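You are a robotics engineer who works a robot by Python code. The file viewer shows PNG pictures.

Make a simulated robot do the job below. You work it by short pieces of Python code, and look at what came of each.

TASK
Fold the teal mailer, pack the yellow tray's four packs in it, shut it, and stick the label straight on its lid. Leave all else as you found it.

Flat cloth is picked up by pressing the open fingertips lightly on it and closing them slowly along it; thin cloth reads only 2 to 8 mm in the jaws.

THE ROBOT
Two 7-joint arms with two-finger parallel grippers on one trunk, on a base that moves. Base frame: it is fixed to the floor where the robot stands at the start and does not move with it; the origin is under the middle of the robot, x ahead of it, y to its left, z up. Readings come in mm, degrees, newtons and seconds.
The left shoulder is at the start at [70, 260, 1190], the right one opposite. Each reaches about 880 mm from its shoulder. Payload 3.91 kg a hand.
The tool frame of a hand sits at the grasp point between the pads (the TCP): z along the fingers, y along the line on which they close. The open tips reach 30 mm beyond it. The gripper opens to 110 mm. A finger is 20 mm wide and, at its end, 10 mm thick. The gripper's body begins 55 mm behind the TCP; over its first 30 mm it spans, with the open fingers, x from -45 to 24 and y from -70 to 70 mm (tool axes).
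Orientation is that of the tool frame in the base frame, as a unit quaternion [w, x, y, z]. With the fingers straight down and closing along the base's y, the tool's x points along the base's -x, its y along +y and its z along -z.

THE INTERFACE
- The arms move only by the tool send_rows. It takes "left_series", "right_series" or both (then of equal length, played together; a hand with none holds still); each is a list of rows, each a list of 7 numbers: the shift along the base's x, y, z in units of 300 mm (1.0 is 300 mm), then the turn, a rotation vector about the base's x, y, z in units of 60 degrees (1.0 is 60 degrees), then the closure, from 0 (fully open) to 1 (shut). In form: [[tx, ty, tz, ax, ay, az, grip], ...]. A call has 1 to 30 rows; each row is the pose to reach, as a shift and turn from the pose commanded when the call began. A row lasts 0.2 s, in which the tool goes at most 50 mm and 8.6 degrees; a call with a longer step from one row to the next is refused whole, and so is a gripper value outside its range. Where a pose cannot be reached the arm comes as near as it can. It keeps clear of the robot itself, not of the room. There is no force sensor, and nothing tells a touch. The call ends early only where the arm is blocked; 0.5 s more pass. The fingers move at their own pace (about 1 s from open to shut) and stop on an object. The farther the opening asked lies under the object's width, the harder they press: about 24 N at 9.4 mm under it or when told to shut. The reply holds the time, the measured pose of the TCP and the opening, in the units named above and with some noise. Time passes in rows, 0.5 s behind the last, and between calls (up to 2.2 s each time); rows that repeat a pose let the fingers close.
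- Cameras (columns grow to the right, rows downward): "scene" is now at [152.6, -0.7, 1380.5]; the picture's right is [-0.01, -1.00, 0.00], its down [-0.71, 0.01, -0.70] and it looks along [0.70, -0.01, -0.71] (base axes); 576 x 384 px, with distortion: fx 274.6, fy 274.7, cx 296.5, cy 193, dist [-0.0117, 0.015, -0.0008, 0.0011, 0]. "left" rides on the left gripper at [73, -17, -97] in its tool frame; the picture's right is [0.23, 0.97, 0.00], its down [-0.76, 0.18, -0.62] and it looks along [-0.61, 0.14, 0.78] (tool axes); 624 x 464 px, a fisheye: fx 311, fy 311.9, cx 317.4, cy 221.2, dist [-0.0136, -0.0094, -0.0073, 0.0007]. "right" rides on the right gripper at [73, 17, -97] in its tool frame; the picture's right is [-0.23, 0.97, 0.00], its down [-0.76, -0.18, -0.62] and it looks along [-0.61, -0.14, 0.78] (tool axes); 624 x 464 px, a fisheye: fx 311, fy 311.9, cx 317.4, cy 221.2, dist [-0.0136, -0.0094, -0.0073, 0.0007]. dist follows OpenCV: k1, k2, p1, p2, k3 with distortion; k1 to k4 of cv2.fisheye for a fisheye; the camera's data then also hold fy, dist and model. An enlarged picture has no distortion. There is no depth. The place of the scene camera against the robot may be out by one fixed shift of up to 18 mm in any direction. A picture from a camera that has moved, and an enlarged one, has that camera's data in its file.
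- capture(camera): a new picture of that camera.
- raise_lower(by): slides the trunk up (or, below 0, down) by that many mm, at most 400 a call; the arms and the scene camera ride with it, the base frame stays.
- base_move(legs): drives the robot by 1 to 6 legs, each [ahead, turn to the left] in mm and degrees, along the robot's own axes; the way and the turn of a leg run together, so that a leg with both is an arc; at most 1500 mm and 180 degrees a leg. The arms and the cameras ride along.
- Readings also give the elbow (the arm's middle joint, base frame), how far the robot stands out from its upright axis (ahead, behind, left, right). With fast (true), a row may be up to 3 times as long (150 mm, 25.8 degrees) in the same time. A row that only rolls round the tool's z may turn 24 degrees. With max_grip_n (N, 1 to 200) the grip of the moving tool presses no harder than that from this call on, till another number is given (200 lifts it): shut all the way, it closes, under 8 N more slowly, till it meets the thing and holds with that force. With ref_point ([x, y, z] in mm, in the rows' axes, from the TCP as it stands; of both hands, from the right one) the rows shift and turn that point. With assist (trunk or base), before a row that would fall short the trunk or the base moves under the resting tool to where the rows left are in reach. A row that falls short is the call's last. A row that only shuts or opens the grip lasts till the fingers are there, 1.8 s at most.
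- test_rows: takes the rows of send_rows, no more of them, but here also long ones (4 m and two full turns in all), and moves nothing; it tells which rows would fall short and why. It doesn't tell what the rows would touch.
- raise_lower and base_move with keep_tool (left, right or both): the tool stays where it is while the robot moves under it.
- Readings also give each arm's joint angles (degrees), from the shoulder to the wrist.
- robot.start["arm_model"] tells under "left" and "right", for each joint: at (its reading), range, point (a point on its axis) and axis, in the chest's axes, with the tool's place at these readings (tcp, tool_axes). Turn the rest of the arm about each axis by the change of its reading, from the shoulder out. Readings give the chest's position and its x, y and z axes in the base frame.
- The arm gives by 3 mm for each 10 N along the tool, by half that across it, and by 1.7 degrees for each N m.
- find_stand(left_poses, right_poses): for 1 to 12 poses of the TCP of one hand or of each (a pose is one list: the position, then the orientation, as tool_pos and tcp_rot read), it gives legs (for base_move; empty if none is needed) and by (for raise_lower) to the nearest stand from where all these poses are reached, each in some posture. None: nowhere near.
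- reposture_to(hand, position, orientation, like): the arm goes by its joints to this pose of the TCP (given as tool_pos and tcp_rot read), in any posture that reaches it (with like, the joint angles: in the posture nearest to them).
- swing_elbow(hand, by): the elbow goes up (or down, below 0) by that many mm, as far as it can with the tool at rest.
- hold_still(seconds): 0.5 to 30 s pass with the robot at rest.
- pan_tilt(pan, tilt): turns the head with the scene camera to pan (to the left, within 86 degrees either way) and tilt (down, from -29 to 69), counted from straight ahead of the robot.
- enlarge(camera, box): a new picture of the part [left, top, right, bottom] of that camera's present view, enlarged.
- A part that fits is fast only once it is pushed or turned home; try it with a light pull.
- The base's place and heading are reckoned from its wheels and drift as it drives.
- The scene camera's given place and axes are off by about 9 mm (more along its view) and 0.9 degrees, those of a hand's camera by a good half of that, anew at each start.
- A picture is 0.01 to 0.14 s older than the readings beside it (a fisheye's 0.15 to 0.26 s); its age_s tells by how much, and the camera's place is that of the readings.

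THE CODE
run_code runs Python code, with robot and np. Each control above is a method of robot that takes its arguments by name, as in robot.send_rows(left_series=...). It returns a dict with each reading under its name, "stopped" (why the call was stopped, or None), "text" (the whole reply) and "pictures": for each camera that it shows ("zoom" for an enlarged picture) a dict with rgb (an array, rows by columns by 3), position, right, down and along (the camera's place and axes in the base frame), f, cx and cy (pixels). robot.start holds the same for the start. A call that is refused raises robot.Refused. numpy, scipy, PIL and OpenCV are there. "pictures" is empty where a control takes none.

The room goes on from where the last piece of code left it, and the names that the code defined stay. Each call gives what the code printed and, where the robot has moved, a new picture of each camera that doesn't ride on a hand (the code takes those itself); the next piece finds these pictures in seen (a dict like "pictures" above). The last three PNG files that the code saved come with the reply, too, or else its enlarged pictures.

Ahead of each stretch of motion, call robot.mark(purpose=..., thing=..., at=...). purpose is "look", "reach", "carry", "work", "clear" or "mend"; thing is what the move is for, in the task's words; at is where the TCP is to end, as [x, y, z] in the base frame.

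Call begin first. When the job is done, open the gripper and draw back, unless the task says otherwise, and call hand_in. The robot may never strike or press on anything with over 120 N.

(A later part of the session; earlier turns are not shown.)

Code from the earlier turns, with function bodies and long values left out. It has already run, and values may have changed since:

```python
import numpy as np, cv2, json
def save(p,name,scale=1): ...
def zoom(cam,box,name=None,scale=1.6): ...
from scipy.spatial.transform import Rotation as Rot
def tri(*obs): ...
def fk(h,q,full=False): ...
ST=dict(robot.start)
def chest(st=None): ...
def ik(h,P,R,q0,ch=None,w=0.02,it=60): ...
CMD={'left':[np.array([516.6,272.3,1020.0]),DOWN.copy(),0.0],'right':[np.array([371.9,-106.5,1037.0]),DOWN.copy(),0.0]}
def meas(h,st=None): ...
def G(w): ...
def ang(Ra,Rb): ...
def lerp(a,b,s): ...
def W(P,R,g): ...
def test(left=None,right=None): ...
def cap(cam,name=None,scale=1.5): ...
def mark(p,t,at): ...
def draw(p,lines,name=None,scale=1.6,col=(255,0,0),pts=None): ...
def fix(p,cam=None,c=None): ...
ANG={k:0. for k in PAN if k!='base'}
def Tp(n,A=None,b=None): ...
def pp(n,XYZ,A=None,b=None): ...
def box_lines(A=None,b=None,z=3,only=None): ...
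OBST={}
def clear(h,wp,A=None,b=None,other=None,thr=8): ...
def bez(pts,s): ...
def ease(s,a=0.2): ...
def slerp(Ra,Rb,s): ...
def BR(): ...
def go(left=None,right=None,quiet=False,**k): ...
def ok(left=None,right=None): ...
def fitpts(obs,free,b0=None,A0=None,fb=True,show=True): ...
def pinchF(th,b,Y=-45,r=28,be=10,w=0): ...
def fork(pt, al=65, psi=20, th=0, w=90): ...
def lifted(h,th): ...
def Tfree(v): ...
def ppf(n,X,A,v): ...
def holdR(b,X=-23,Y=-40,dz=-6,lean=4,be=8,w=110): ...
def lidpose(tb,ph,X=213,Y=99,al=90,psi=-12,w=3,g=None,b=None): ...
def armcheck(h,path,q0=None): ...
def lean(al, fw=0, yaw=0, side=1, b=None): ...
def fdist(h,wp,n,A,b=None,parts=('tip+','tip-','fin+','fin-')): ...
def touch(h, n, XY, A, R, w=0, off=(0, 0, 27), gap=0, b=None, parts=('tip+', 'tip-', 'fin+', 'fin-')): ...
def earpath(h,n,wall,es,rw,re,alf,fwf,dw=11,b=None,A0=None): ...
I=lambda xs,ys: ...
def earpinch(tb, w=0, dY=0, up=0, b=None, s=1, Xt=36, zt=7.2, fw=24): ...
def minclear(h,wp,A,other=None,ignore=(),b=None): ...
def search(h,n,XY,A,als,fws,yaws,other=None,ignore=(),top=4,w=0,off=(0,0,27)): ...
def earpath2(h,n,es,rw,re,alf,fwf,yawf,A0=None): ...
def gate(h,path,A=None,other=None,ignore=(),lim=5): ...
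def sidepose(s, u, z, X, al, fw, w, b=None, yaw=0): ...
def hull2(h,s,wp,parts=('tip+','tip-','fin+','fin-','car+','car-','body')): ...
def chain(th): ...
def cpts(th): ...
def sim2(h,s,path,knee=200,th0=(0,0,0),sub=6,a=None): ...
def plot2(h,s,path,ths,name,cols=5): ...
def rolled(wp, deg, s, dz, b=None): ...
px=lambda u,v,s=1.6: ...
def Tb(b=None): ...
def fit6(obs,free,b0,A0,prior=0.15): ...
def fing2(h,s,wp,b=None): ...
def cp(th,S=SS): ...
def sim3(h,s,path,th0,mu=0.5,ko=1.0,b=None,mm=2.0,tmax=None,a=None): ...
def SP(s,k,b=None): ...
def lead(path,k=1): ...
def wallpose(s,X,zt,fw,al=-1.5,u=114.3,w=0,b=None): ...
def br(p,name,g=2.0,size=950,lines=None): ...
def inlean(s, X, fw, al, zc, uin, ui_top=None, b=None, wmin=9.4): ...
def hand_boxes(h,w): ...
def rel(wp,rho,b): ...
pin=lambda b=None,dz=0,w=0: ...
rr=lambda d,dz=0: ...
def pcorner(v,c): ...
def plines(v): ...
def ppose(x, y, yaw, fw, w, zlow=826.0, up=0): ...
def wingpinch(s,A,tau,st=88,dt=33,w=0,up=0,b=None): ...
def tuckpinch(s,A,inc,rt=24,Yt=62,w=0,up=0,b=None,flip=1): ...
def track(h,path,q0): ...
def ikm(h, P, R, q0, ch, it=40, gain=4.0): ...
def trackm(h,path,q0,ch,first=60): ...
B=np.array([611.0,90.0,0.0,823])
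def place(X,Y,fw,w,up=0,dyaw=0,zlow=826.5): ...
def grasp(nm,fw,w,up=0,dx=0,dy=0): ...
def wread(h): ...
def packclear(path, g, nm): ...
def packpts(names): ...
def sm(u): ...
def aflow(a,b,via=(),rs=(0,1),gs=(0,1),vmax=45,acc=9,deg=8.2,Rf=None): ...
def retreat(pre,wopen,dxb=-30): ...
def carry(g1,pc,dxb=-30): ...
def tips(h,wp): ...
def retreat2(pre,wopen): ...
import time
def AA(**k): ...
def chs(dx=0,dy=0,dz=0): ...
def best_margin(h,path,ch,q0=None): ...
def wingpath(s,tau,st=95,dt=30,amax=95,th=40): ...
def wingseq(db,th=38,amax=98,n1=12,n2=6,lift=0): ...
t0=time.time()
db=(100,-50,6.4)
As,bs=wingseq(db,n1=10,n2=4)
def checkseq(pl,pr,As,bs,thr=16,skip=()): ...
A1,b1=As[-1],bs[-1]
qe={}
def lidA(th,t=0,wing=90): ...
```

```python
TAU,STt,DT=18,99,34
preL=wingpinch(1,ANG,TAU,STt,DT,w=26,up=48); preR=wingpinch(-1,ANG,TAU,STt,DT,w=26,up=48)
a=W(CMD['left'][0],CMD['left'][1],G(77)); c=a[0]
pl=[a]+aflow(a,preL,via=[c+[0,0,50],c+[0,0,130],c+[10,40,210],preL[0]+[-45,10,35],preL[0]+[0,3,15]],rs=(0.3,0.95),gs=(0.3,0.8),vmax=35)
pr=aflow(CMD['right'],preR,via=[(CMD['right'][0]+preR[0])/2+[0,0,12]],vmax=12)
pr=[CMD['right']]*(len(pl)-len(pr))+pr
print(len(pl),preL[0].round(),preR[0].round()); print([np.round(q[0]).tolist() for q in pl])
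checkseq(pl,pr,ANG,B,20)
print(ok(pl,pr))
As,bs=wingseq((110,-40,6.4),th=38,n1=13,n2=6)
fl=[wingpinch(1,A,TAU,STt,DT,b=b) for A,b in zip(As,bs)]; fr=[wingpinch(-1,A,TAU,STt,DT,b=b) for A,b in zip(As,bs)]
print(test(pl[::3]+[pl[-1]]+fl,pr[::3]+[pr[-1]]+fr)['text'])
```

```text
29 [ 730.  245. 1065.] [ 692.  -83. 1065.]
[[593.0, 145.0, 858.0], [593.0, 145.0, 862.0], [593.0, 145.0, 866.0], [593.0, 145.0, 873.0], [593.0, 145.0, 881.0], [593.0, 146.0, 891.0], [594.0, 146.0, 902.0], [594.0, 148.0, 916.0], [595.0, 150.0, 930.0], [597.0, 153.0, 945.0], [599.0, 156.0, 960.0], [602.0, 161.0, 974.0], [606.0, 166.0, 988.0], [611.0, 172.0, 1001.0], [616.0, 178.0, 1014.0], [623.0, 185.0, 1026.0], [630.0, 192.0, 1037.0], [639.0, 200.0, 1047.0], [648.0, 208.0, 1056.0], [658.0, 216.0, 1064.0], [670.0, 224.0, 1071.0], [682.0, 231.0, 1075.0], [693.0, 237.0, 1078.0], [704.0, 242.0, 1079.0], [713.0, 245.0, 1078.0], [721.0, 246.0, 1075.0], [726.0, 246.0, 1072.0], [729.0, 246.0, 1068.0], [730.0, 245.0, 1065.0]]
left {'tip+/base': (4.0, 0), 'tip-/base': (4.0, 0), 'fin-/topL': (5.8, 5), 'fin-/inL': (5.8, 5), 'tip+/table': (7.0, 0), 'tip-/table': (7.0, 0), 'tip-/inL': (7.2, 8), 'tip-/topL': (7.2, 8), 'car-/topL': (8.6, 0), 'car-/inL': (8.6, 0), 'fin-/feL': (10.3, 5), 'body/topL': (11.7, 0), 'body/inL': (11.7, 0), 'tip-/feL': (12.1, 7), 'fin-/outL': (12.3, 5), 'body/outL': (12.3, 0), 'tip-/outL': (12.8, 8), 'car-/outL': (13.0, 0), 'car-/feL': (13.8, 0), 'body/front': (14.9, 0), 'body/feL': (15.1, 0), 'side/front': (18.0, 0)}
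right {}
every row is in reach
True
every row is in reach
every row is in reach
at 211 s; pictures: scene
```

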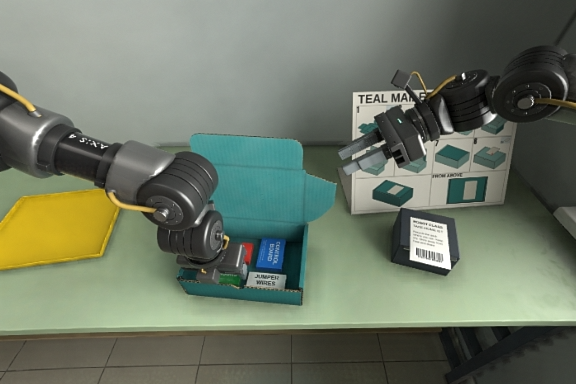

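```python
def pace(fn,vmax=40,deg=8.0,acc=9,N=500,n=None):
    # even pace along a dense path fn(t), counting turn as well as way
    ts=np.linspace(0,1,N); D=[fn(t) for t in ts]
    S=np.r_[0,np.cumsum([max(np.linalg.norm(a[0]-b[0]),ang(a[1],b[1])*vmax/deg,1e-6) for a,b in zip(D[:-1],D[1:])])]; L=S[-1]
    s=np.linspace(0,L,800); v=np.minimum(vmax,np.sqrt(2*acc*np.minimum(s,L-s)+25)); T=np.r_[0,np.cumsum(np.diff(s)/((v[1:]+v[:-1])/2))]
    n=n or int(np.ceil(T[-1])); tt=[np.interp(np.interp(t,T,s),S,ts) for t in np.linspace(0,T[-1],n+1)[1:]]
    pace.t=tt
    return [fn(t) for t in tt]
def bflow(a,b,via=(),rs=(0,1),gs=(0,1),vmax=40,acc=9,deg=8.0,Rf=None,n=None):
    C=np.array([bez([a[0],*via,b[0]],t) for t in np.linspace(0,1,400)]); S=np.r_[0,np.cumsum(np.linalg.norm(np.diff(C,axis=0),axis=1))+1e-9*np.arange(1,400)]; S/=S[-1]
    def fn(f):
        u=sm((f-rs[0])/(rs[1]-rs[0])); g=float(np.clip((f-gs[0])/(gs[1]-gs[0]),0,1))
        return [np.array([np.interp(f,S,C[:,k]) for k in range(3)]),Rf(u) if Rf else slerp(a[1],b[1],u),a[2]+(b[2]-a[2])*g]
    return pace(fn,vmax,deg,acc,n=n)
pl=[a]+bflow(a,preL,via=[c+[0,0,50],c+[0,-4,130],c+[10,40,210],preL[0]+[-45,10,35],preL[0]+[0,3,15]],rs=(0.27,0.95),gs=(0.3,0.8),vmax=34)
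pr=bflow(CMD['right'],preR,via=[(CMD['right'][0]+preR[0])/2+[0,0,12]],vmax=12,deg=5)
pr=[CMD['right']]*(len(pl)-len(pr))+pr
print(len(pl)); checkseq(pl[5:],pr[5:],ANG,B,20)
assert gate('left',pl,other=pr,ignore=('base',)) and gate('right',pr,other=pl) and ok(pl,pr)
mark('reach',"teal mailer's lid wings",preL[0])
go(pl,pr,max_grip_n=200)
pL=fix(cap('left'),'left'); pR=fix(cap('right'),'right'); zb=fix(zoom('scene',[150,110,350,320]),'scene')
gL=wingpinch(1,ANG,TAU,STt,DT,w=26); gR=wingpinch(-1,ANG,TAU,STt,DT,w=26)
draw(pL,box_lines(only=['wingL','lid','tuck'],z=1.5)+tips('left',gL),'a.png',1.5); draw(pR,box_lines(only=['wingR','lid','tuck'],z=1.5)+tips('right',gR),'b.png',1.5); draw(zb,box_lines(only=['wingL','wingR','lid','tuck','front']),'c.png',1.5)
```

```text
19
left {}
right {}
every row is in reach
left P [ 732.7  245.9 1064.2] err [ 2.8  0.6 -1.2] rot err [-0.2  0.   0.2] w 26.6 q [118, 31, -119, 82, -67, 40, -133]
right P [ 693.1  -80.4 1065.8] err [1.4 2.3 0.3] rot err [ 0.3 -0.4 -0.3] w 25.7 q [118, 20, -111, 96, -56, 28, -90]
chest [145.2, 2.4, 1187.9] t 216.2
at 216 s; pictures: scene, a.png, b.png, c.png
```

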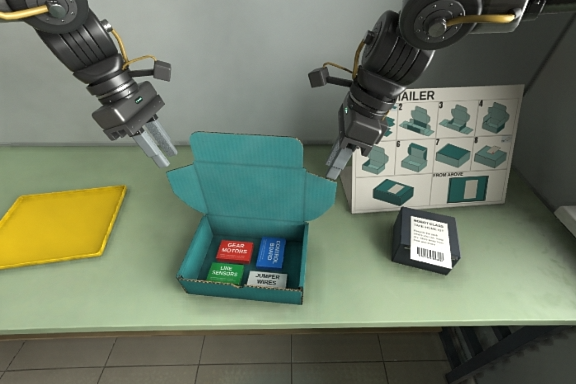

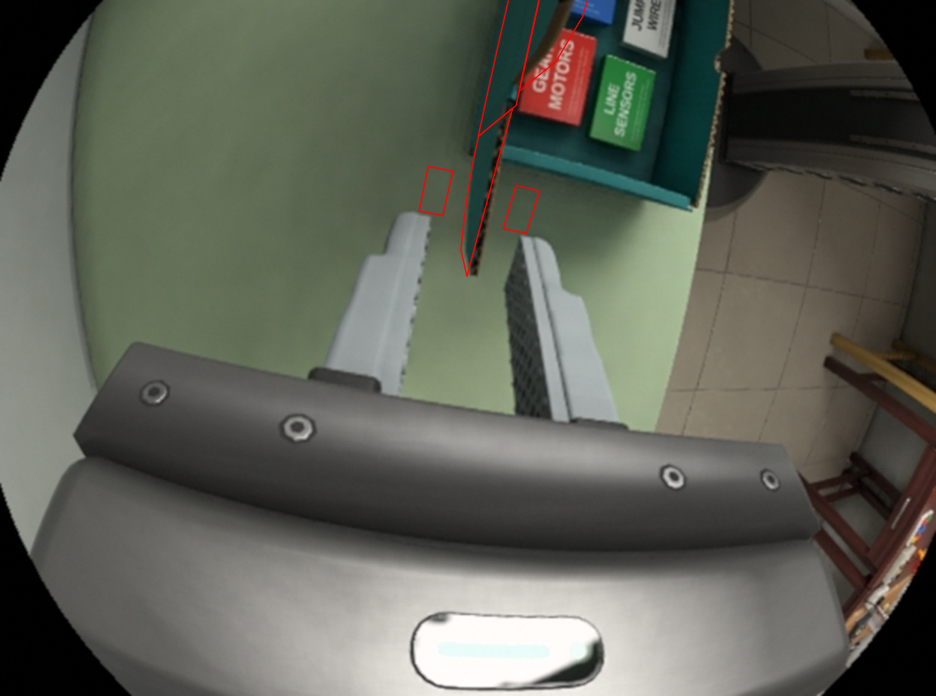

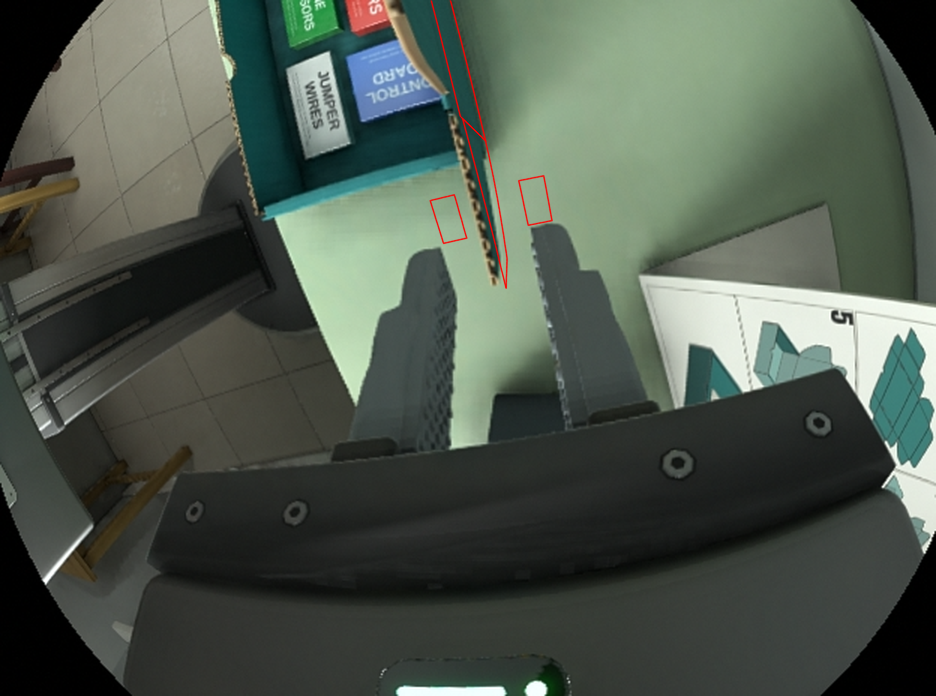

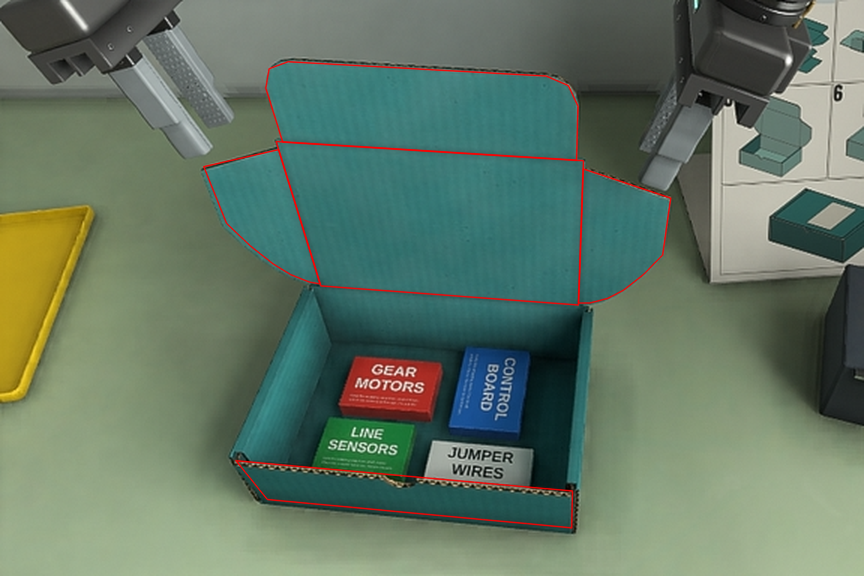

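```python
s_=1.5
for nm,X,(p,u),v in(('wingL',(266,168.7,1.5),(pL,(474,274)),(203,168.5)),('wingR',(266,-168.7,1.5),(pR,(495,285)),(671,197.5)),('lid',(294,107,1.5),(pL,(514,89)),(277,141)),('lid',(294,-107,1.5),(pR,(446,95)),(584,159.5))):
    T=tri((p,px(*u,s_)),(zb,px(*v,s_))); print(nm,T,'model',pp(nm,X).round(1))
obs=[(zb,'lid',(294,107,1.5),px(277,141,s_)),(zb,'lid',(294,-107,1.5),px(584,159.5,s_)),(zb,'wingL',(266,168.7,1.5),px(203,168.5,s_)),(zb,'wingR',(266,-168.7,1.5),px(671,197.5,s_)),
     (pL,'wingL',(266,168.7,1.5),px(474,274,s_)),(pR,'wingR',(266,-168.7,1.5),px(495,285,s_)),(pL,'lid',(294,107,1.5),px(514,89,s_)),(pR,'lid',(294,-107,1.5),px(446,95,s_)),
     (zb,'front',(-146.3,115,1.5),px(237,461,s_)),(zb,'front',(-146.3,-115,1.5),px(572,493,s_)),(zb,'front',(-75.5,-115,0),px(573,531,s_))]
b_,A_=fitpts(obs,['front','lid','wingL','wingR'])
```

```text
wingL (array([ 725.3,  248.9, 1010.9]), [0.4, 0.4]) model [ 728.4  249.1 1011.8]
wingR (array([ 686.1,  -84.8, 1013.3]), [1.2, 1.2]) model [ 689.4  -86.  1011.8]
lid (array([ 721.2,  185. , 1039.9]), [2.4, 2.4]) model [ 721.3  187.8 1039.8]
lid (array([ 695.2,  -21.5, 1042.2]), [3.8, 3.8]) model [ 697.3  -24.8 1039.8]
b [625.7  90.4  -6.6 823. ] {'front': 85.2, 'lid': 1.6, 'wingL': 1.9, 'wingR': 2.2} res [0.7 0.1 0.7 1.1 0.6 2.5 4.5 8.1 0.8 0.4 1.2]
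at 216 s; pictures: none, as the robot has not moved
```

```python
B[:]=b_; ANG.update(front=85.2,lid=1.7,wingL=1.5,wingR=1.5,tuck=2)
ERR={h:meas(h)[0]-CMD[h][0] for h in('left','right')}; print(ERR)
def comp(h,wp,k=1): return W(wp[0]-k*ERR[h],wp[1],wp[2])
gL=comp('left',wingpinch(1,ANG,TAU,STt,DT,w=18)); gR=comp('right',wingpinch(-1,ANG,TAU,STt,DT,w=18))
pl=bflow(CMD['left'],gL,gs=(0.5,1),vmax=20,n=5); pr=bflow(CMD['right'],gR,gs=(0.5,1),vmax=20,n=5)
pl+=[W(gL[0],gL[1],1)]; pr+=[W(gR[0],gR[1],1)]
mark('reach',"teal mailer's lid wings",gL[0])
go(pl,pr)
pL=fix(cap('left'),'left'); pR=fix(cap('right'),'right'); zb=fix(zoom('scene',[150,110,350,320]),'scene')
draw(pL,box_lines(only=['wingL','lid','tuck'],z=1.5),'a.png',1.2); draw(pR,box_lines(only=['wingR','lid','tuck'],z=1.5),'b.png',1.2); draw(zb,box_lines(only=['wingL','wingR','lid','tuck','front']),'c.png',1.5)
```

```text
{'left': array([ 2.8,  0.6, -1.2]), 'right': array([1.4, 2.3, 0.3])}
left P [ 723.7  231.  1020.1] err [ 2.5  1.3 -1. ] rot err [-0.2  0.2  0.1] w 2.5 q [113, 33, -116, 88, -63, 33, -125]
right P [ 687.6  -68.4 1018.9] err [-0.7  2.1 -0.7] rot err [0.4 0.1 0. ] w 2.5 q [113, 19, -112, 98, -54, 21, -87]
chest [145.3, 2.1, 1187.8] t 218.6
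at 219 s; pictures: scene, a.png, b.png, c.png
```

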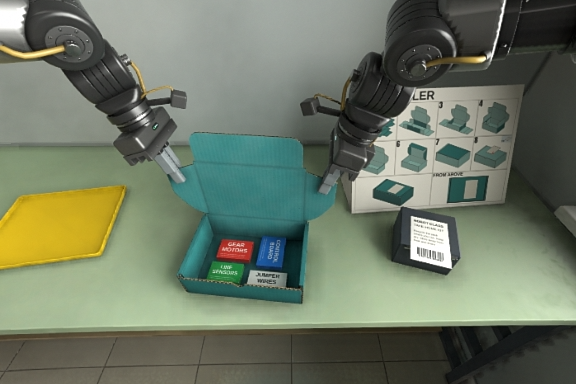

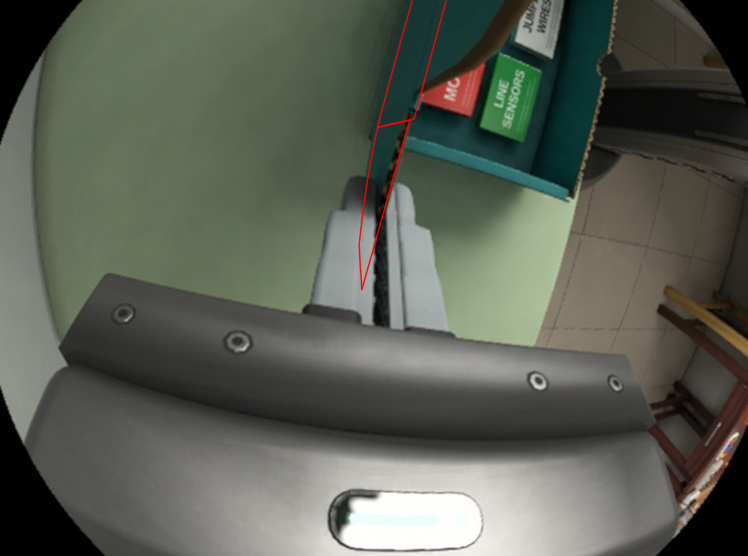

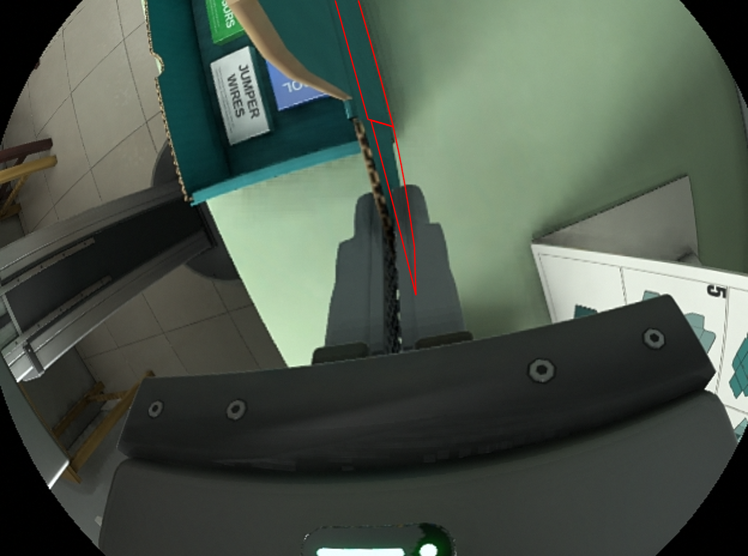

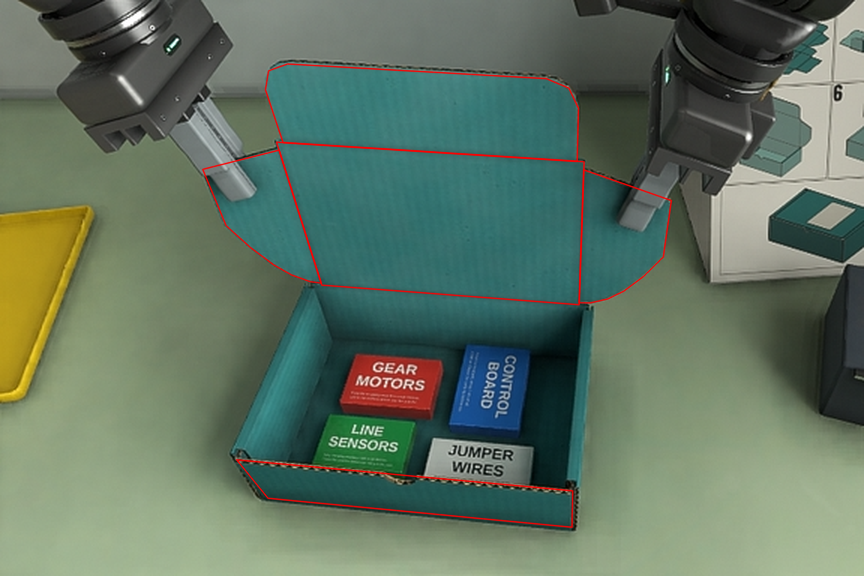

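```python
B0=B.copy(); A0=dict(ANG)
def wst(f,amax=99):
    u=sm(np.clip((f-0.2)/0.8,0,1)); a=1.5+(amax-1.5)*f
    return AA(wingL=a,wingR=a,lid=A0['lid']+3*min(1,f*3)),B0+np.r_[np.array((70,-28,6.6))*u,1.2*min(1,f*4)]
def wpair(A,b,w=0,up=0): return comp('left',wingpinch(1,A,TAU,STt,DT,w=w,up=up,b=b)),comp('right',wingpinch(-1,A,TAU,STt,DT,w=w,up=up,b=b))
ERR['right']=np.array([0.5,2.1,-0.5])
fs=[ease((i+1)/17,0.15) for i in range(17)]
S=[wst(f) for f in fs]; pl=[wpair(*s)[0] for s in S]; pr=[wpair(*s)[1] for s in S]
print(max(ang(a[1],b[1]) for a,b in zip(pl[:-1],pl[1:])),max(ang(a[1],b[1]) for a,b in zip(pr[:-1],pr[1:])))
checkseq(pl,pr,[s[0] for s in S],[s[1] for s in S],20,('wingL','wingR'))
assert ok(pl,pr)
mark('work',"teal mailer's lid wings",pl[-1][0])
go(pl,pr)
ANG.update(S[-1][0]); B[:]=S[-1][1]
pL=fix(cap('left'),'left'); pR=fix(cap('right'),'right'); zb=fix(zoom('scene',[150,90,370,300]),'scene')
draw(pL,[],'a.png',1.2); draw(pR,[],'b.png',1.2); draw(zb,box_lines(only=['wingL','wingR','lid','tuck','front']),'c.png',1.6)
```

```text
7.4572462678691025 6.776057119703172
left {'cam/tuck': (18.7, 16)}
right {'cam/tuck': (18.2, 16)}
every row is in reach
left P [ 728.6  161.3 1021.8] err [ 2.4 -0.7  0.6] rot err [-0.1  0.1 -0.1] w 2.5 q [116, 19, -114, 102, -70, 1, 1]
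right P [ 727.9  -38.  1019.1] err [-0.7  1.9 -1.4] rot err [-0.1 -0.1  0. ] w 2.5 q [114, 1, -112, 90, -71, 5, 7]
chest [145.3, 2.2, 1188.0] t 222.4
at 222 s; pictures: scene, a.png, b.png, c.png
```

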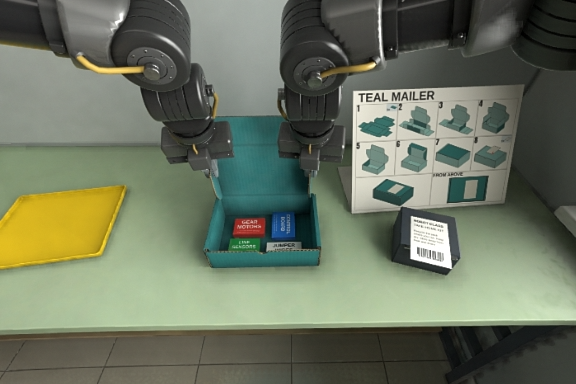

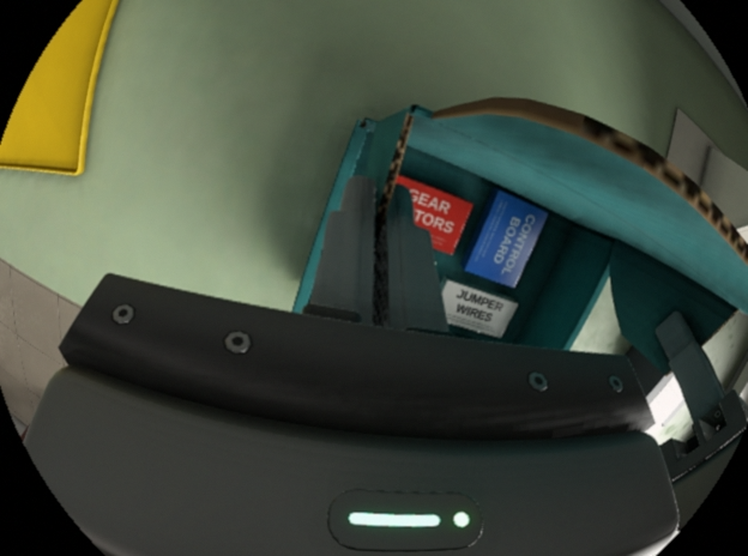

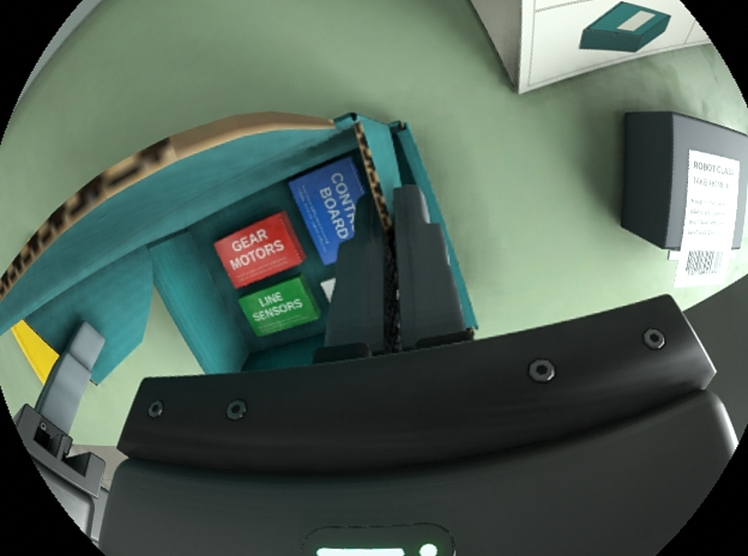

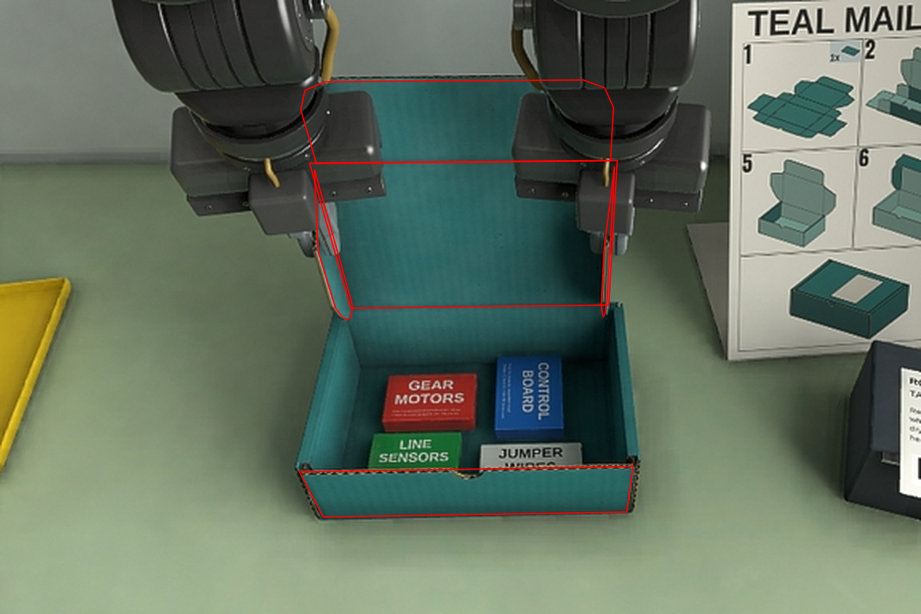

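```python
LabR3=fix(zoom('right',[505,80,624,255]),'right'); save(LabR3,'d.png',1.5)
B1=B.copy(); A1=dict(ANG); TH=40
def rst(f):
    return dict(A1,lid=A1['lid']+(TH+90-A1['back']-A1['lid'])*f),B1+np.r_[np.array((46,-12,0))*sm(min(1,f*1.1)),-1.0*f**3]
fs=[ease((i+1)/10,0.2) for i in range(10)]
S=[rst(f) for f in fs]; pl=[wpair(*s)[0] for s in S]; pr=[wpair(*s)[1] for s in S]
checkseq(pl,pr,[s[0] for s in S],[s[1] for s in S],20,('wingL','wingR'))
print(test(pl,pr)['text'])
for h,p in(('left',pl),('right',pr)):
    m,qs=trackm(h,p,ST[h+'_joint angles'],chest()); print(m.round(),qs[-1].round()); armcheck(h,p)
```

```text
left {'cam/tuck': (18.7, 0)}
right {'cam/tuck': (18.2, 0)}
every row is in reach
every row is in reach
[21. 22. 22. 21. 20. 19. 16. 12.  8.  7.] [ 113.   -3. -139.  125.  -77.  -52.   57.]
left arm lowest (1007, 9, array([ 543.,  141., 1065.])) {} q end [ 110.    1. -134.  125.  -84.  -53.   56.]
[21. 21. 21. 21. 20. 18. 15. 12.  8.  7.] [ 113.  -15. -134.  114.  -77.  -42.   57.]
right arm lowest (1006, 9, array([ 545.,  -43., 1064.])) {} q end [ 109.  -11. -128.  114.  -84.  -44.   55.]
at 222 s; pictures: scene, d.png
```

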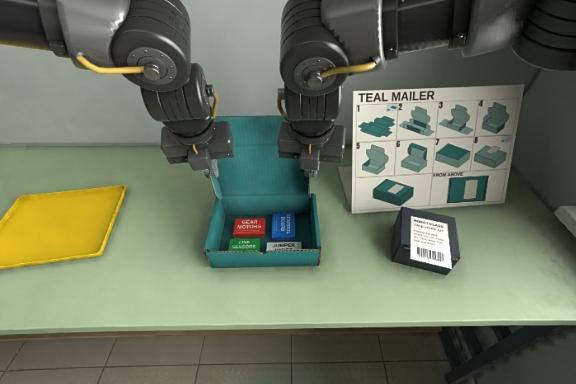

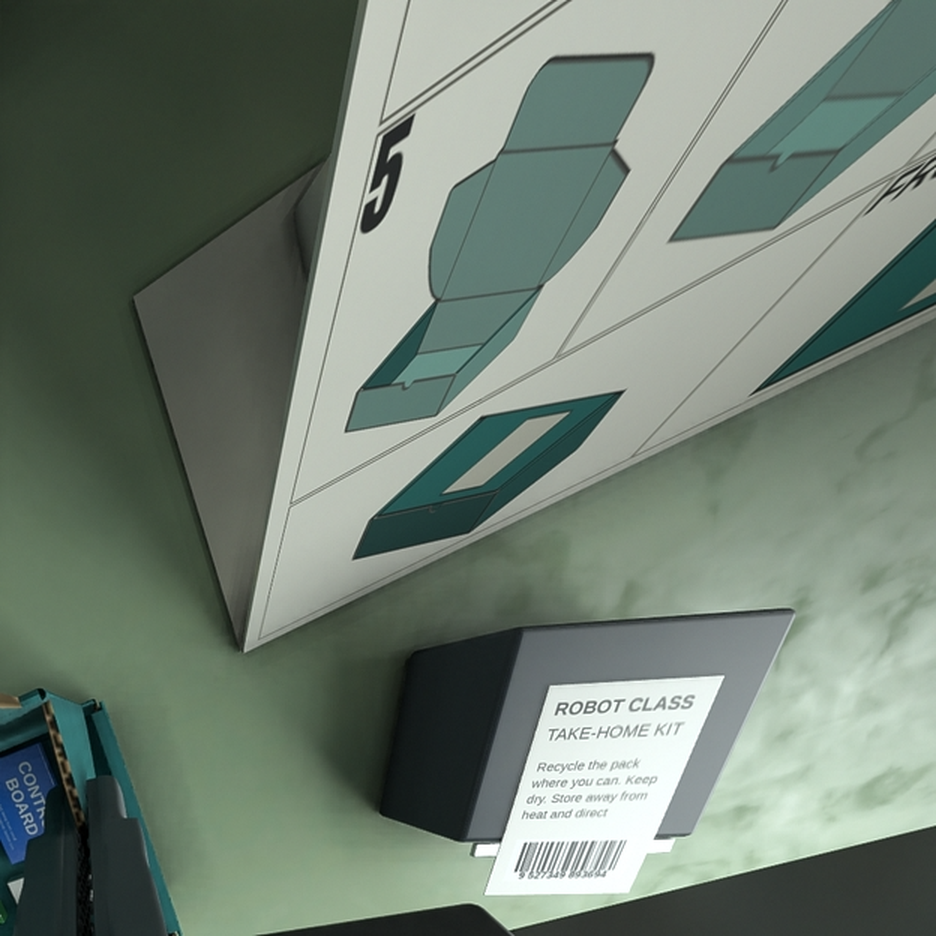

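```python
mark('work',"teal mailer's lid",pl[-1][0])
go(pl,pr)
ANG.update(S[-1][0]); B[:]=S[-1][1]
pL=fix(cap('left'),'left'); pR=fix(cap('right'),'right'); zb=fix(zoom('scene',[170,110,360,280]),'scene')
draw(pL,[],'a.png',1.3); draw(pR,[],'b.png',1.3); draw(zb,box_lines(only=['wingL','wingR','lid','tuck','front']),'c.png',1.6)
print(B,ANG['lid'])
```

```text
left P [705.5 151.  966.9] err [2.  1.  2.9] rot err [0.  0.7 0.1] w 2.5 q [109, 4, -131, 124, -84, -52, 52]
right P [706.3 -49.9 963.9] err [0.3 2.1 0.6] rot err [-0.1  0.3 -0.1] w 2.5 q [112, -14, -132, 114, -78, -42, 56]
chest [144.9, 2.2, 1187.9] t 224.8
[741.7  50.4   0.  823.2] 43.2
at 225 s; pictures: scene, a.png, b.png, c.png
```

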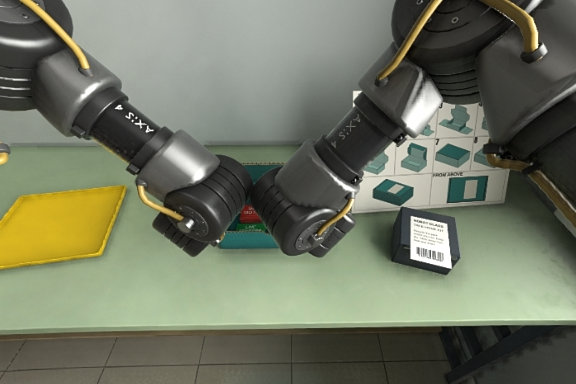

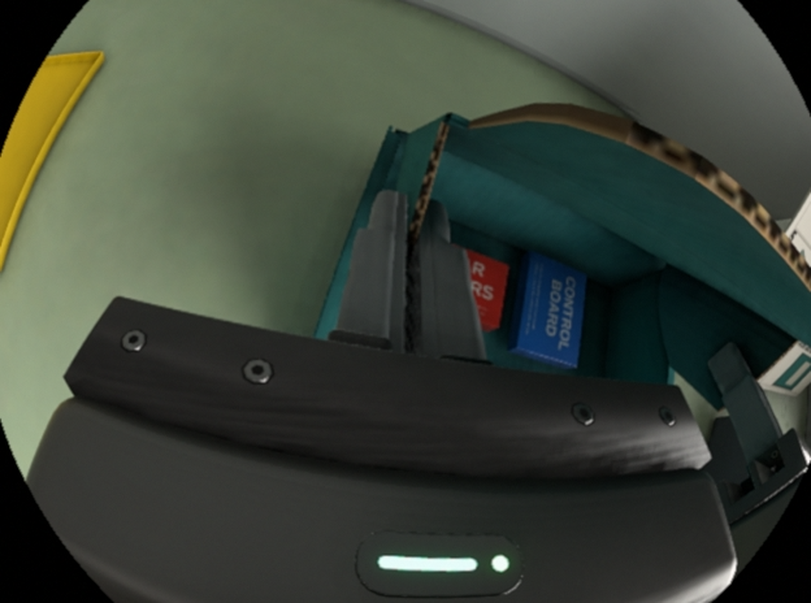

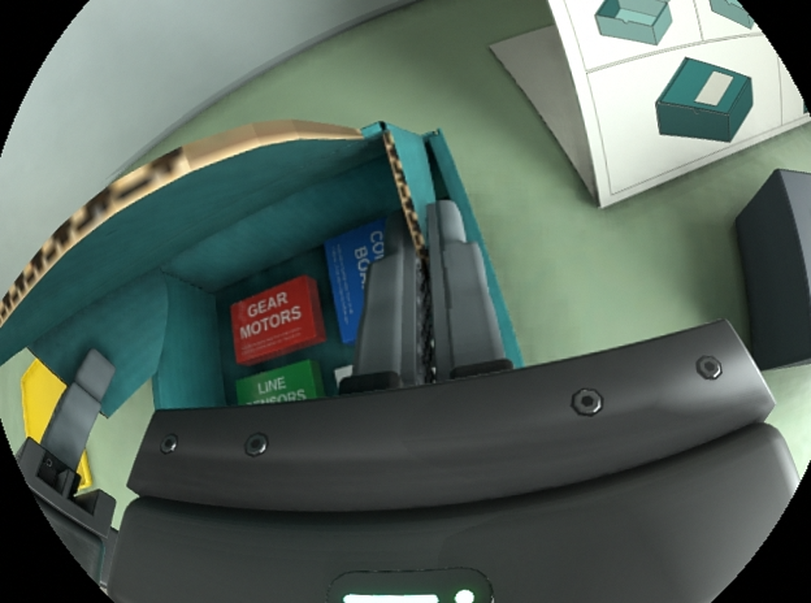

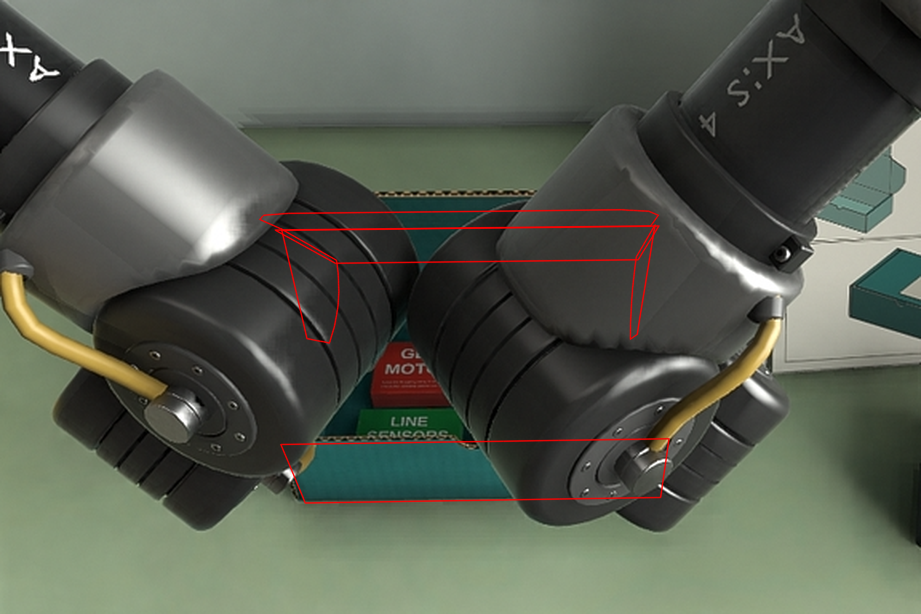

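```python
B[3]=823
A2=dict(ANG,lid=40.5)
def relp(h,s):
    c=CMD[h]; T=Tp('lid',A2); es=T[:3,0]; piv=pp('lid',(146.5+99,s*107,1.5),A2)
    Rr=Rot.from_rotvec(np.radians(9)*es*(-s)).as_matrix()
    R2=Rr@c[1]; P2=piv+Rr@(c[0]-piv)
    return W(P2,R2,G(17)),es
rl,es=relp('left',1); rr,_=relp('right',-1)
print(rl[0]-CMD['left'][0],rr[0]-CMD['right'][0],rl[1][:,2],rr[1][:,2])
A3=lidA(33,0,89)
RLp=lean(18,-3)
holdL=lambda th,gap=0,r=70,Y=-10,t=0,R=None: touch('left','lid',(146.5+r,Y),lidA(th,t,89),RLp if R is None else R,gap=gap)
preL=holdL(33,28); preR=tuckpinch(-1,A3,0,46,80,w=30,up=52,flip=-1)
print(preL[0].round(),preR[0].round())
pl=[lerp(CMD['left'],rl,0.5),rl]; pl[0][2]=CMD['left'][2]; pr=[lerp(CMD['right'],rr,0.5),rr]; pr[0][2]=CMD['right'][2]
l2=bflow(rl,preL,via=[rl[0]+es*45,rl[0]+es*70+[0,25,0],rl[0]+[-20,130,75],preL[0]+[0,230,60],preL[0]+[25,80,45]],rs=(0.1,0.7),gs=(0.3,0.7),vmax=30)
r2=bflow(rr,preR,via=[rr[0]+es*45,rr[0]+es*70+[0,-20,0],rr[0]+[-40,-75,70],preR[0]+[0,-40,0]],rs=(0.18,0.97),gs=(0.4,0.8),vmax=30)
n=max(len(l2),len(r2)); print(len(l2),len(r2))
l2=bflow(rl,preL,via=[rl[0]+es*45,rl[0]+es*70+[0,25,0],rl[0]+[-20,130,75],preL[0]+[0,230,60],preL[0]+[25,80,45]],rs=(0.1,0.7),gs=(0.3,0.7),vmax=30,n=n)
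r2=bflow(rr,preR,via=[rr[0]+es*45,rr[0]+es*70+[0,-20,0],rr[0]+[-40,-75,70],preR[0]+[0,-40,0]],rs=(0.18,0.97),gs=(0.4,0.8),vmax=30,n=n)
pl+=l2; pr+=r2
for th in(38,25): checkseq(pl[1:],pr[1:],lidA(th,0,89),B,15)
print(test(pl,pr)['text'])
for h,p in(('left',pl),('right',pr)):
    m,qs=trackm(h,p,ST[h+'_joint angles'],chest()); print(m.round(),qs[-1].round()); armcheck(h,p)
```

```text
[-0.4  7.9 -0.3] [-0.1 -7.7 -0.1] [ 0.8 -0.  -0.5] [ 0.8  0.  -0.5]
[819.  49. 999.] [ 716. -112. 1055.]
16 21
left {'tip+/wingL': (2.6, 3), 'tip-/wingL': (6.5, 0), 'fin-/wingL': (7.8, 0), 'fin+/wingL': (8.4, 0)}
right {'tip-/wingR': (1.0, 2), 'fin-/wingR': (5.1, 0), 'tip+/wingR': (9.0, 0), 'fin+/wingR': (9.2, 0)}
left {'tip+/wingL': (1.8, 3), 'tip-/wingL': (6.3, 0), 'fin-/wingL': (9.0, 0), 'fin+/wingL': (9.7, 0)}
right {'tip-/wingR': (1.5, 2), 'fin-/wingR': (6.5, 0), 'tip+/wingR': (8.7, 0), 'fin+/wingR': (9.9, 0)}
every row is in reach
every row is in reach
[ 8.  9.  9.  8.  7.  9. 11. 15. 21. 28. 29. 28. 27. 26. 24. 23. 20. 19. 19. 19. 19. 20. 20.] [ 106.   -3. -127.   46.  -55.   50.  -28.]
left arm lowest (1006, 1, array([ 542.,  159., 1064.])) {} q end [ 104.   -3. -124.   42.  -61.   49.  -34.]
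[ 8.  9.  8.  8. 13. 18. 17. 17. 18. 19. 21. 23. 26. 29. 31. 34. 38. 41. 44. 47. 50. 51. 51.] [ 73.  46. -85.  93.  -4.  43.  40.]
right arm lowest (997, 22, array([ 716., -302., 1055.])) {} q end [ 77.  46. -93.  93.   3.  43.  43.]
at 225 s; pictures: scene
```

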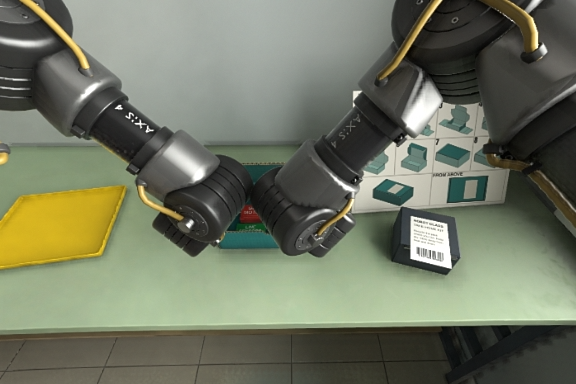

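```python
rl[2]=rr[2]=G(19)
def mk(n=None):
    l2=bflow(rl,preL,via=[rl[0]+es*50+[0,-5,0],rl[0]+es*75+[0,-8,0],rl[0]+es*75+[0,35,0],rl[0]+[-20,140,75],preL[0]+[0,230,60],preL[0]+[25,80,45]],rs=(0.12,0.7),gs=(0.3,0.7),vmax=30,n=n)
    r2=bflow(rr,preR,via=[rr[0]+es*50+[0,5,0],rr[0]+es*75+[0,8,0],rr[0]+es*75+[0,-30,0],rr[0]+[-40,-80,70],preR[0]+[0,-40,0]],rs=(0.22,0.97),gs=(0.4,0.8),vmax=30,n=n)
    return l2,r2
l2,r2=mk(); l2,r2=mk(max(len(l2),len(r2)))
pl=pl[:2]+l2; pr=pr[:2]+r2; pl[1]=rl; pr[1]=rr
for th in(38,25): checkseq(pl[1:],pr[1:],lidA(th,0,89),B,15)
def armpts(h,path):
    q=np.array(ST[h+'_joint angles'],float); c,C=chest(); o=[]
    for P,R,g in path:
        q,ep,er=ik(h,P,R,q); pts=fk(h,q,True)[2]@C.T+c; o.append(np.r_[np.linspace(pts[3],pts[4],6),np.linspace(pts[4],pts[5],3),np.linspace(pts[5],P-R[:,2]*90,4)])
    return o
def armgap(pl,pr): return [round(float(np.linalg.norm(a[:,None]-b[None],axis=2).min())) for a,b in zip(armpts('left',pl),armpts('right',pr))]
print(armgap([CMD['left']]+pl,[CMD['right']]+pr))
print(ok(pl,pr))
```

```text
left {'tip-/wingL': (5.9, 2), 'tip+/wingL': (8.1, 0), 'fin-/wingL': (8.6, 0), 'fin+/wingL': (9.3, 0)}
right {'tip-/wingR': (5.6, 0), 'fin-/wingR': (6.1, 0), 'tip+/wingR': (8.0, 2), 'fin+/wingR': (10.2, 0)}
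left {'tip-/wingL': (5.7, 2), 'tip+/wingL': (8.5, 0), 'fin-/wingL': (9.7, 0), 'fin+/wingL': (10.5, 0)}
right {'tip-/wingR': (6.1, 0), 'fin-/wingR': (7.4, 0), 'tip+/wingR': (7.7, 2), 'fin+/wingR': (10.9, 0)}
[95, 115, 138, 134, 129, 139, 185, 264, 311, 341, 366, 388, 404, 415, 422, 423, 419, 408, 393, 375, 353, 331, 313, 300]
every row is in reach
True
at 225 s; pictures: scene
```

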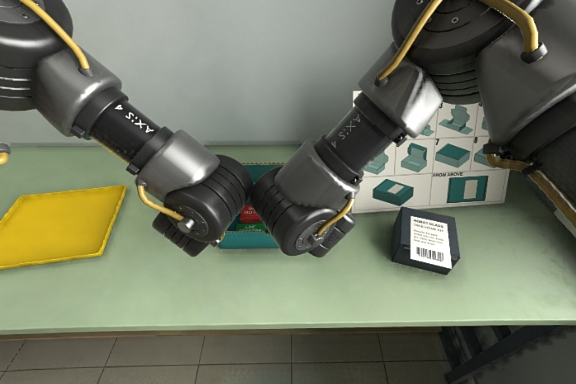

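```python
pl=[pl[0],W(rl[0],rl[1],1),rl]+l2; pr=[pr[0],W(rr[0],rr[1],1),rr]+r2
print(len(pl))
mark('reach',"teal mailer's tuck flap",preR[0])
go(pl,pr)
pL=fix(cap('left'),'left'); pR=fix(cap('right'),'right'); zb=fix(zoom('scene',[170,110,360,280]),'scene')
A3=lidA(33,0,89); L_=box_lines(A3,only=['wingL','wingR','lid','tuck','front'],z=1.5)
draw(pL,L_,'a.png',1.4); draw(pR,L_,'b.png',1.4); draw(zb,L_,'c.png',1.6)
```

```text
24
left P [ 823.3   49.2 1002.2] err [4.5 0.4 3.1] rot err [ 0.3  0.9 -0.4] w 0.0 q [105, -5, -129, 40, -57, 55, -32]
right P [ 716.6 -110.5 1055.1] err [0.8 1.1 0.4] rot err [-0.2  0.1  0.3] w 30.3 q [77, 45, -94, 93, 4, 43, 44]
chest [145.1, 1.9, 1188.0] t 230.2
at 230 s; pictures: scene, a.png, b.png, c.png
```

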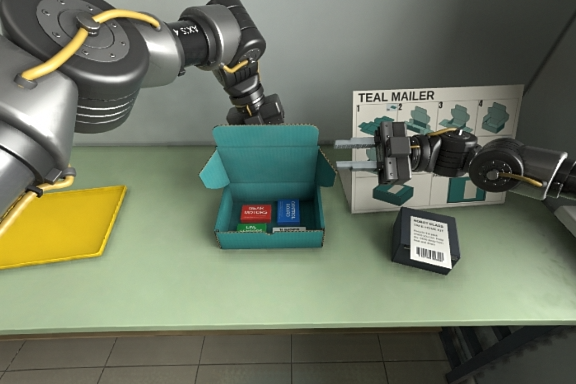

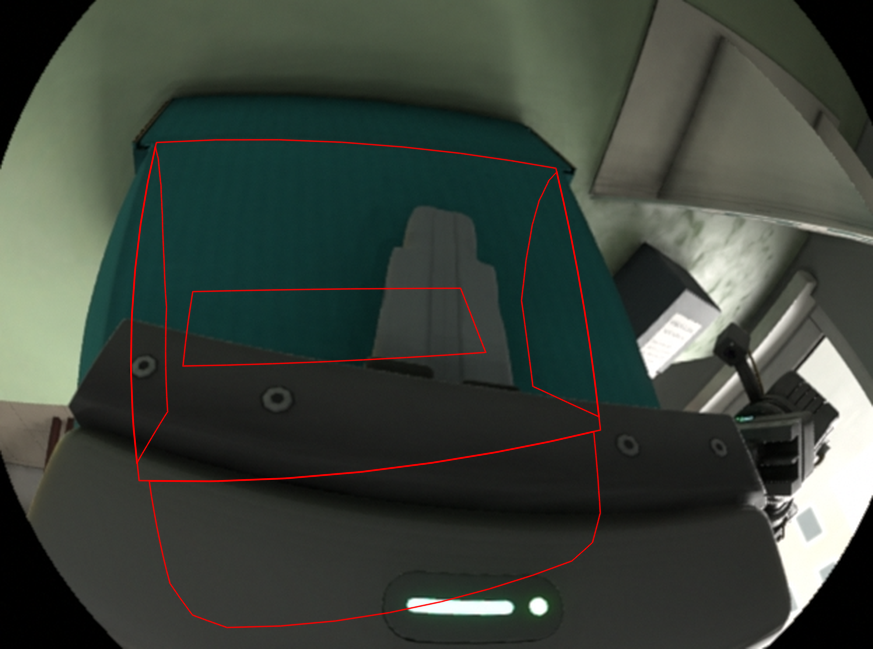

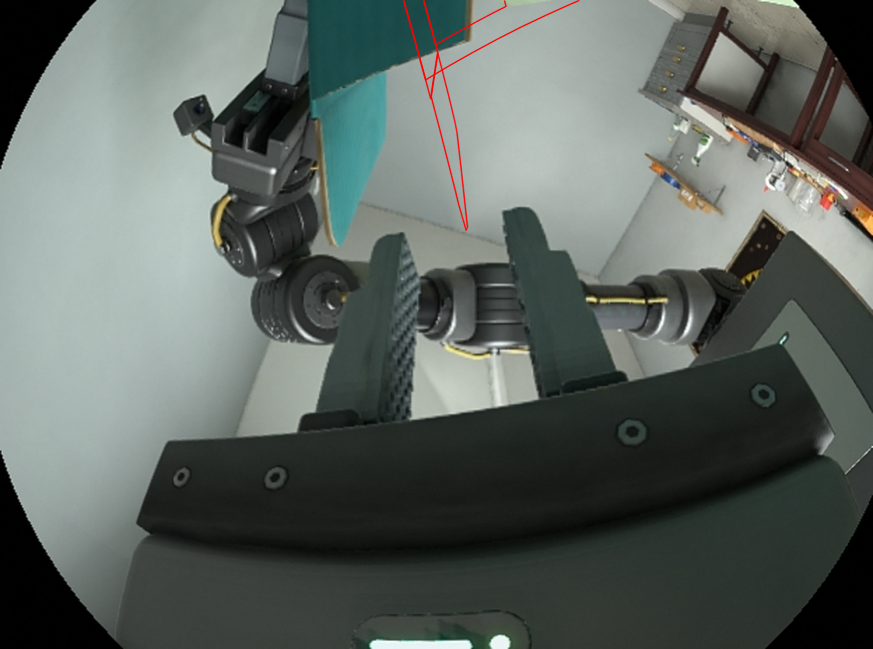

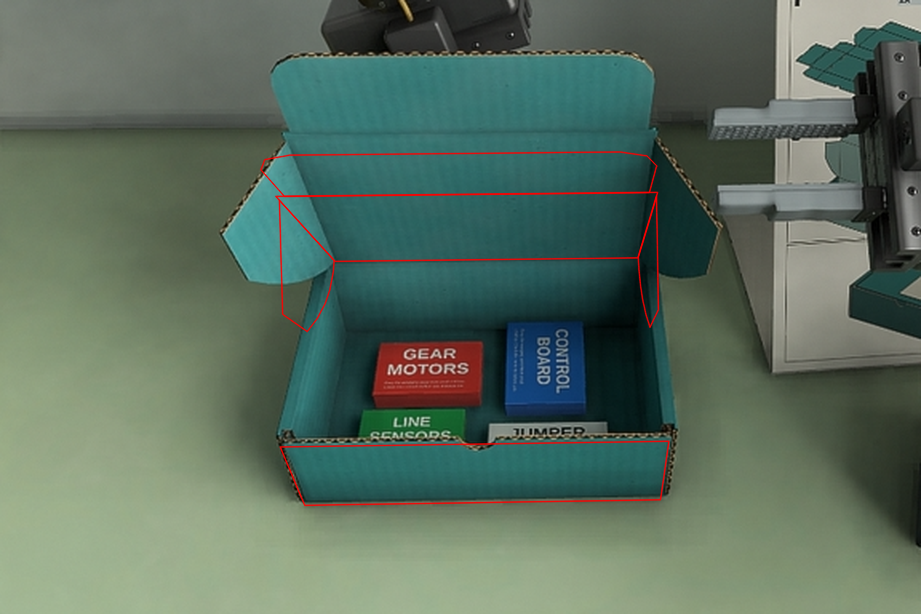

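```python
obs=[(zb,'lid',(294,107,1.5),px(283,131)),(zb,'lid',(294,-107,1.5),px(657,128)),(zb,'wingL',(266,168.7,1.5),px(222,235)),(zb,'wingR',(266,-168.7,1.5),px(720,226)),
     (zb,'wingL',(210,168.7,1.5),px(249,281)),(zb,'wingR',(210,-168.7,1.5),px(705,276)),
     (zb,'front',(-146.3,115,1.5),px(281,440)),(zb,'front',(-146.3,-115,1.5),px(668,436)),(zb,'front',(-75.5,-115,0),px(662,496)),(zb,'front',(-75.5,115,0),px(303,501)),
     (zb,'tuck',(359,82,1.5),px(299,54)),(zb,'tuck',(359,-82,1.5),px(626,52)),(pR,'lid',(294,-107,1.5),px(313,116,1.4)),(pR,'wingR',(266,-168.7,1.5),px(469,40,1.4))]
b_,A_=fitpts(obs,['front','lid','wingL','wingR','tuck'],A0=lidA(13,0,50))
L_=box_lines(A_,b_,only=['wingL','wingR','lid','tuck','front','back'],z=1.5); draw(zb,L_,'c.png',1.6)
for h in('left','right'): print(h,clear(h,W(*meas(h),CMD[h][2]),A_,b_,None,20))
z1=fix(zoom('scene',[205,160,245,205]),'scene'); br(z1,'a.png',1.7,800)
z2=fix(zoom('scene',[300,160,340,205]),'scene'); br(z2,'b.png',2.2,800)
```

```text
b [743.7  49.7  -0.1 823. ] {'front': 86.8, 'lid': 21.0, 'wingL': 54.6, 'wingR': 54.1, 'tuck': -0.3} res [0.5 1.1 1.4 1.4 1.5 1.4 0.6 0.5 2.1 2.3 0.5 4.6 0.9 0.6]
left {'tip+/lid': 12.5, 'tip-/lid': 11.5, 'side/tuck': 10.0}
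right {}
at 230 s; pictures: c.png, a.png, b.png
```

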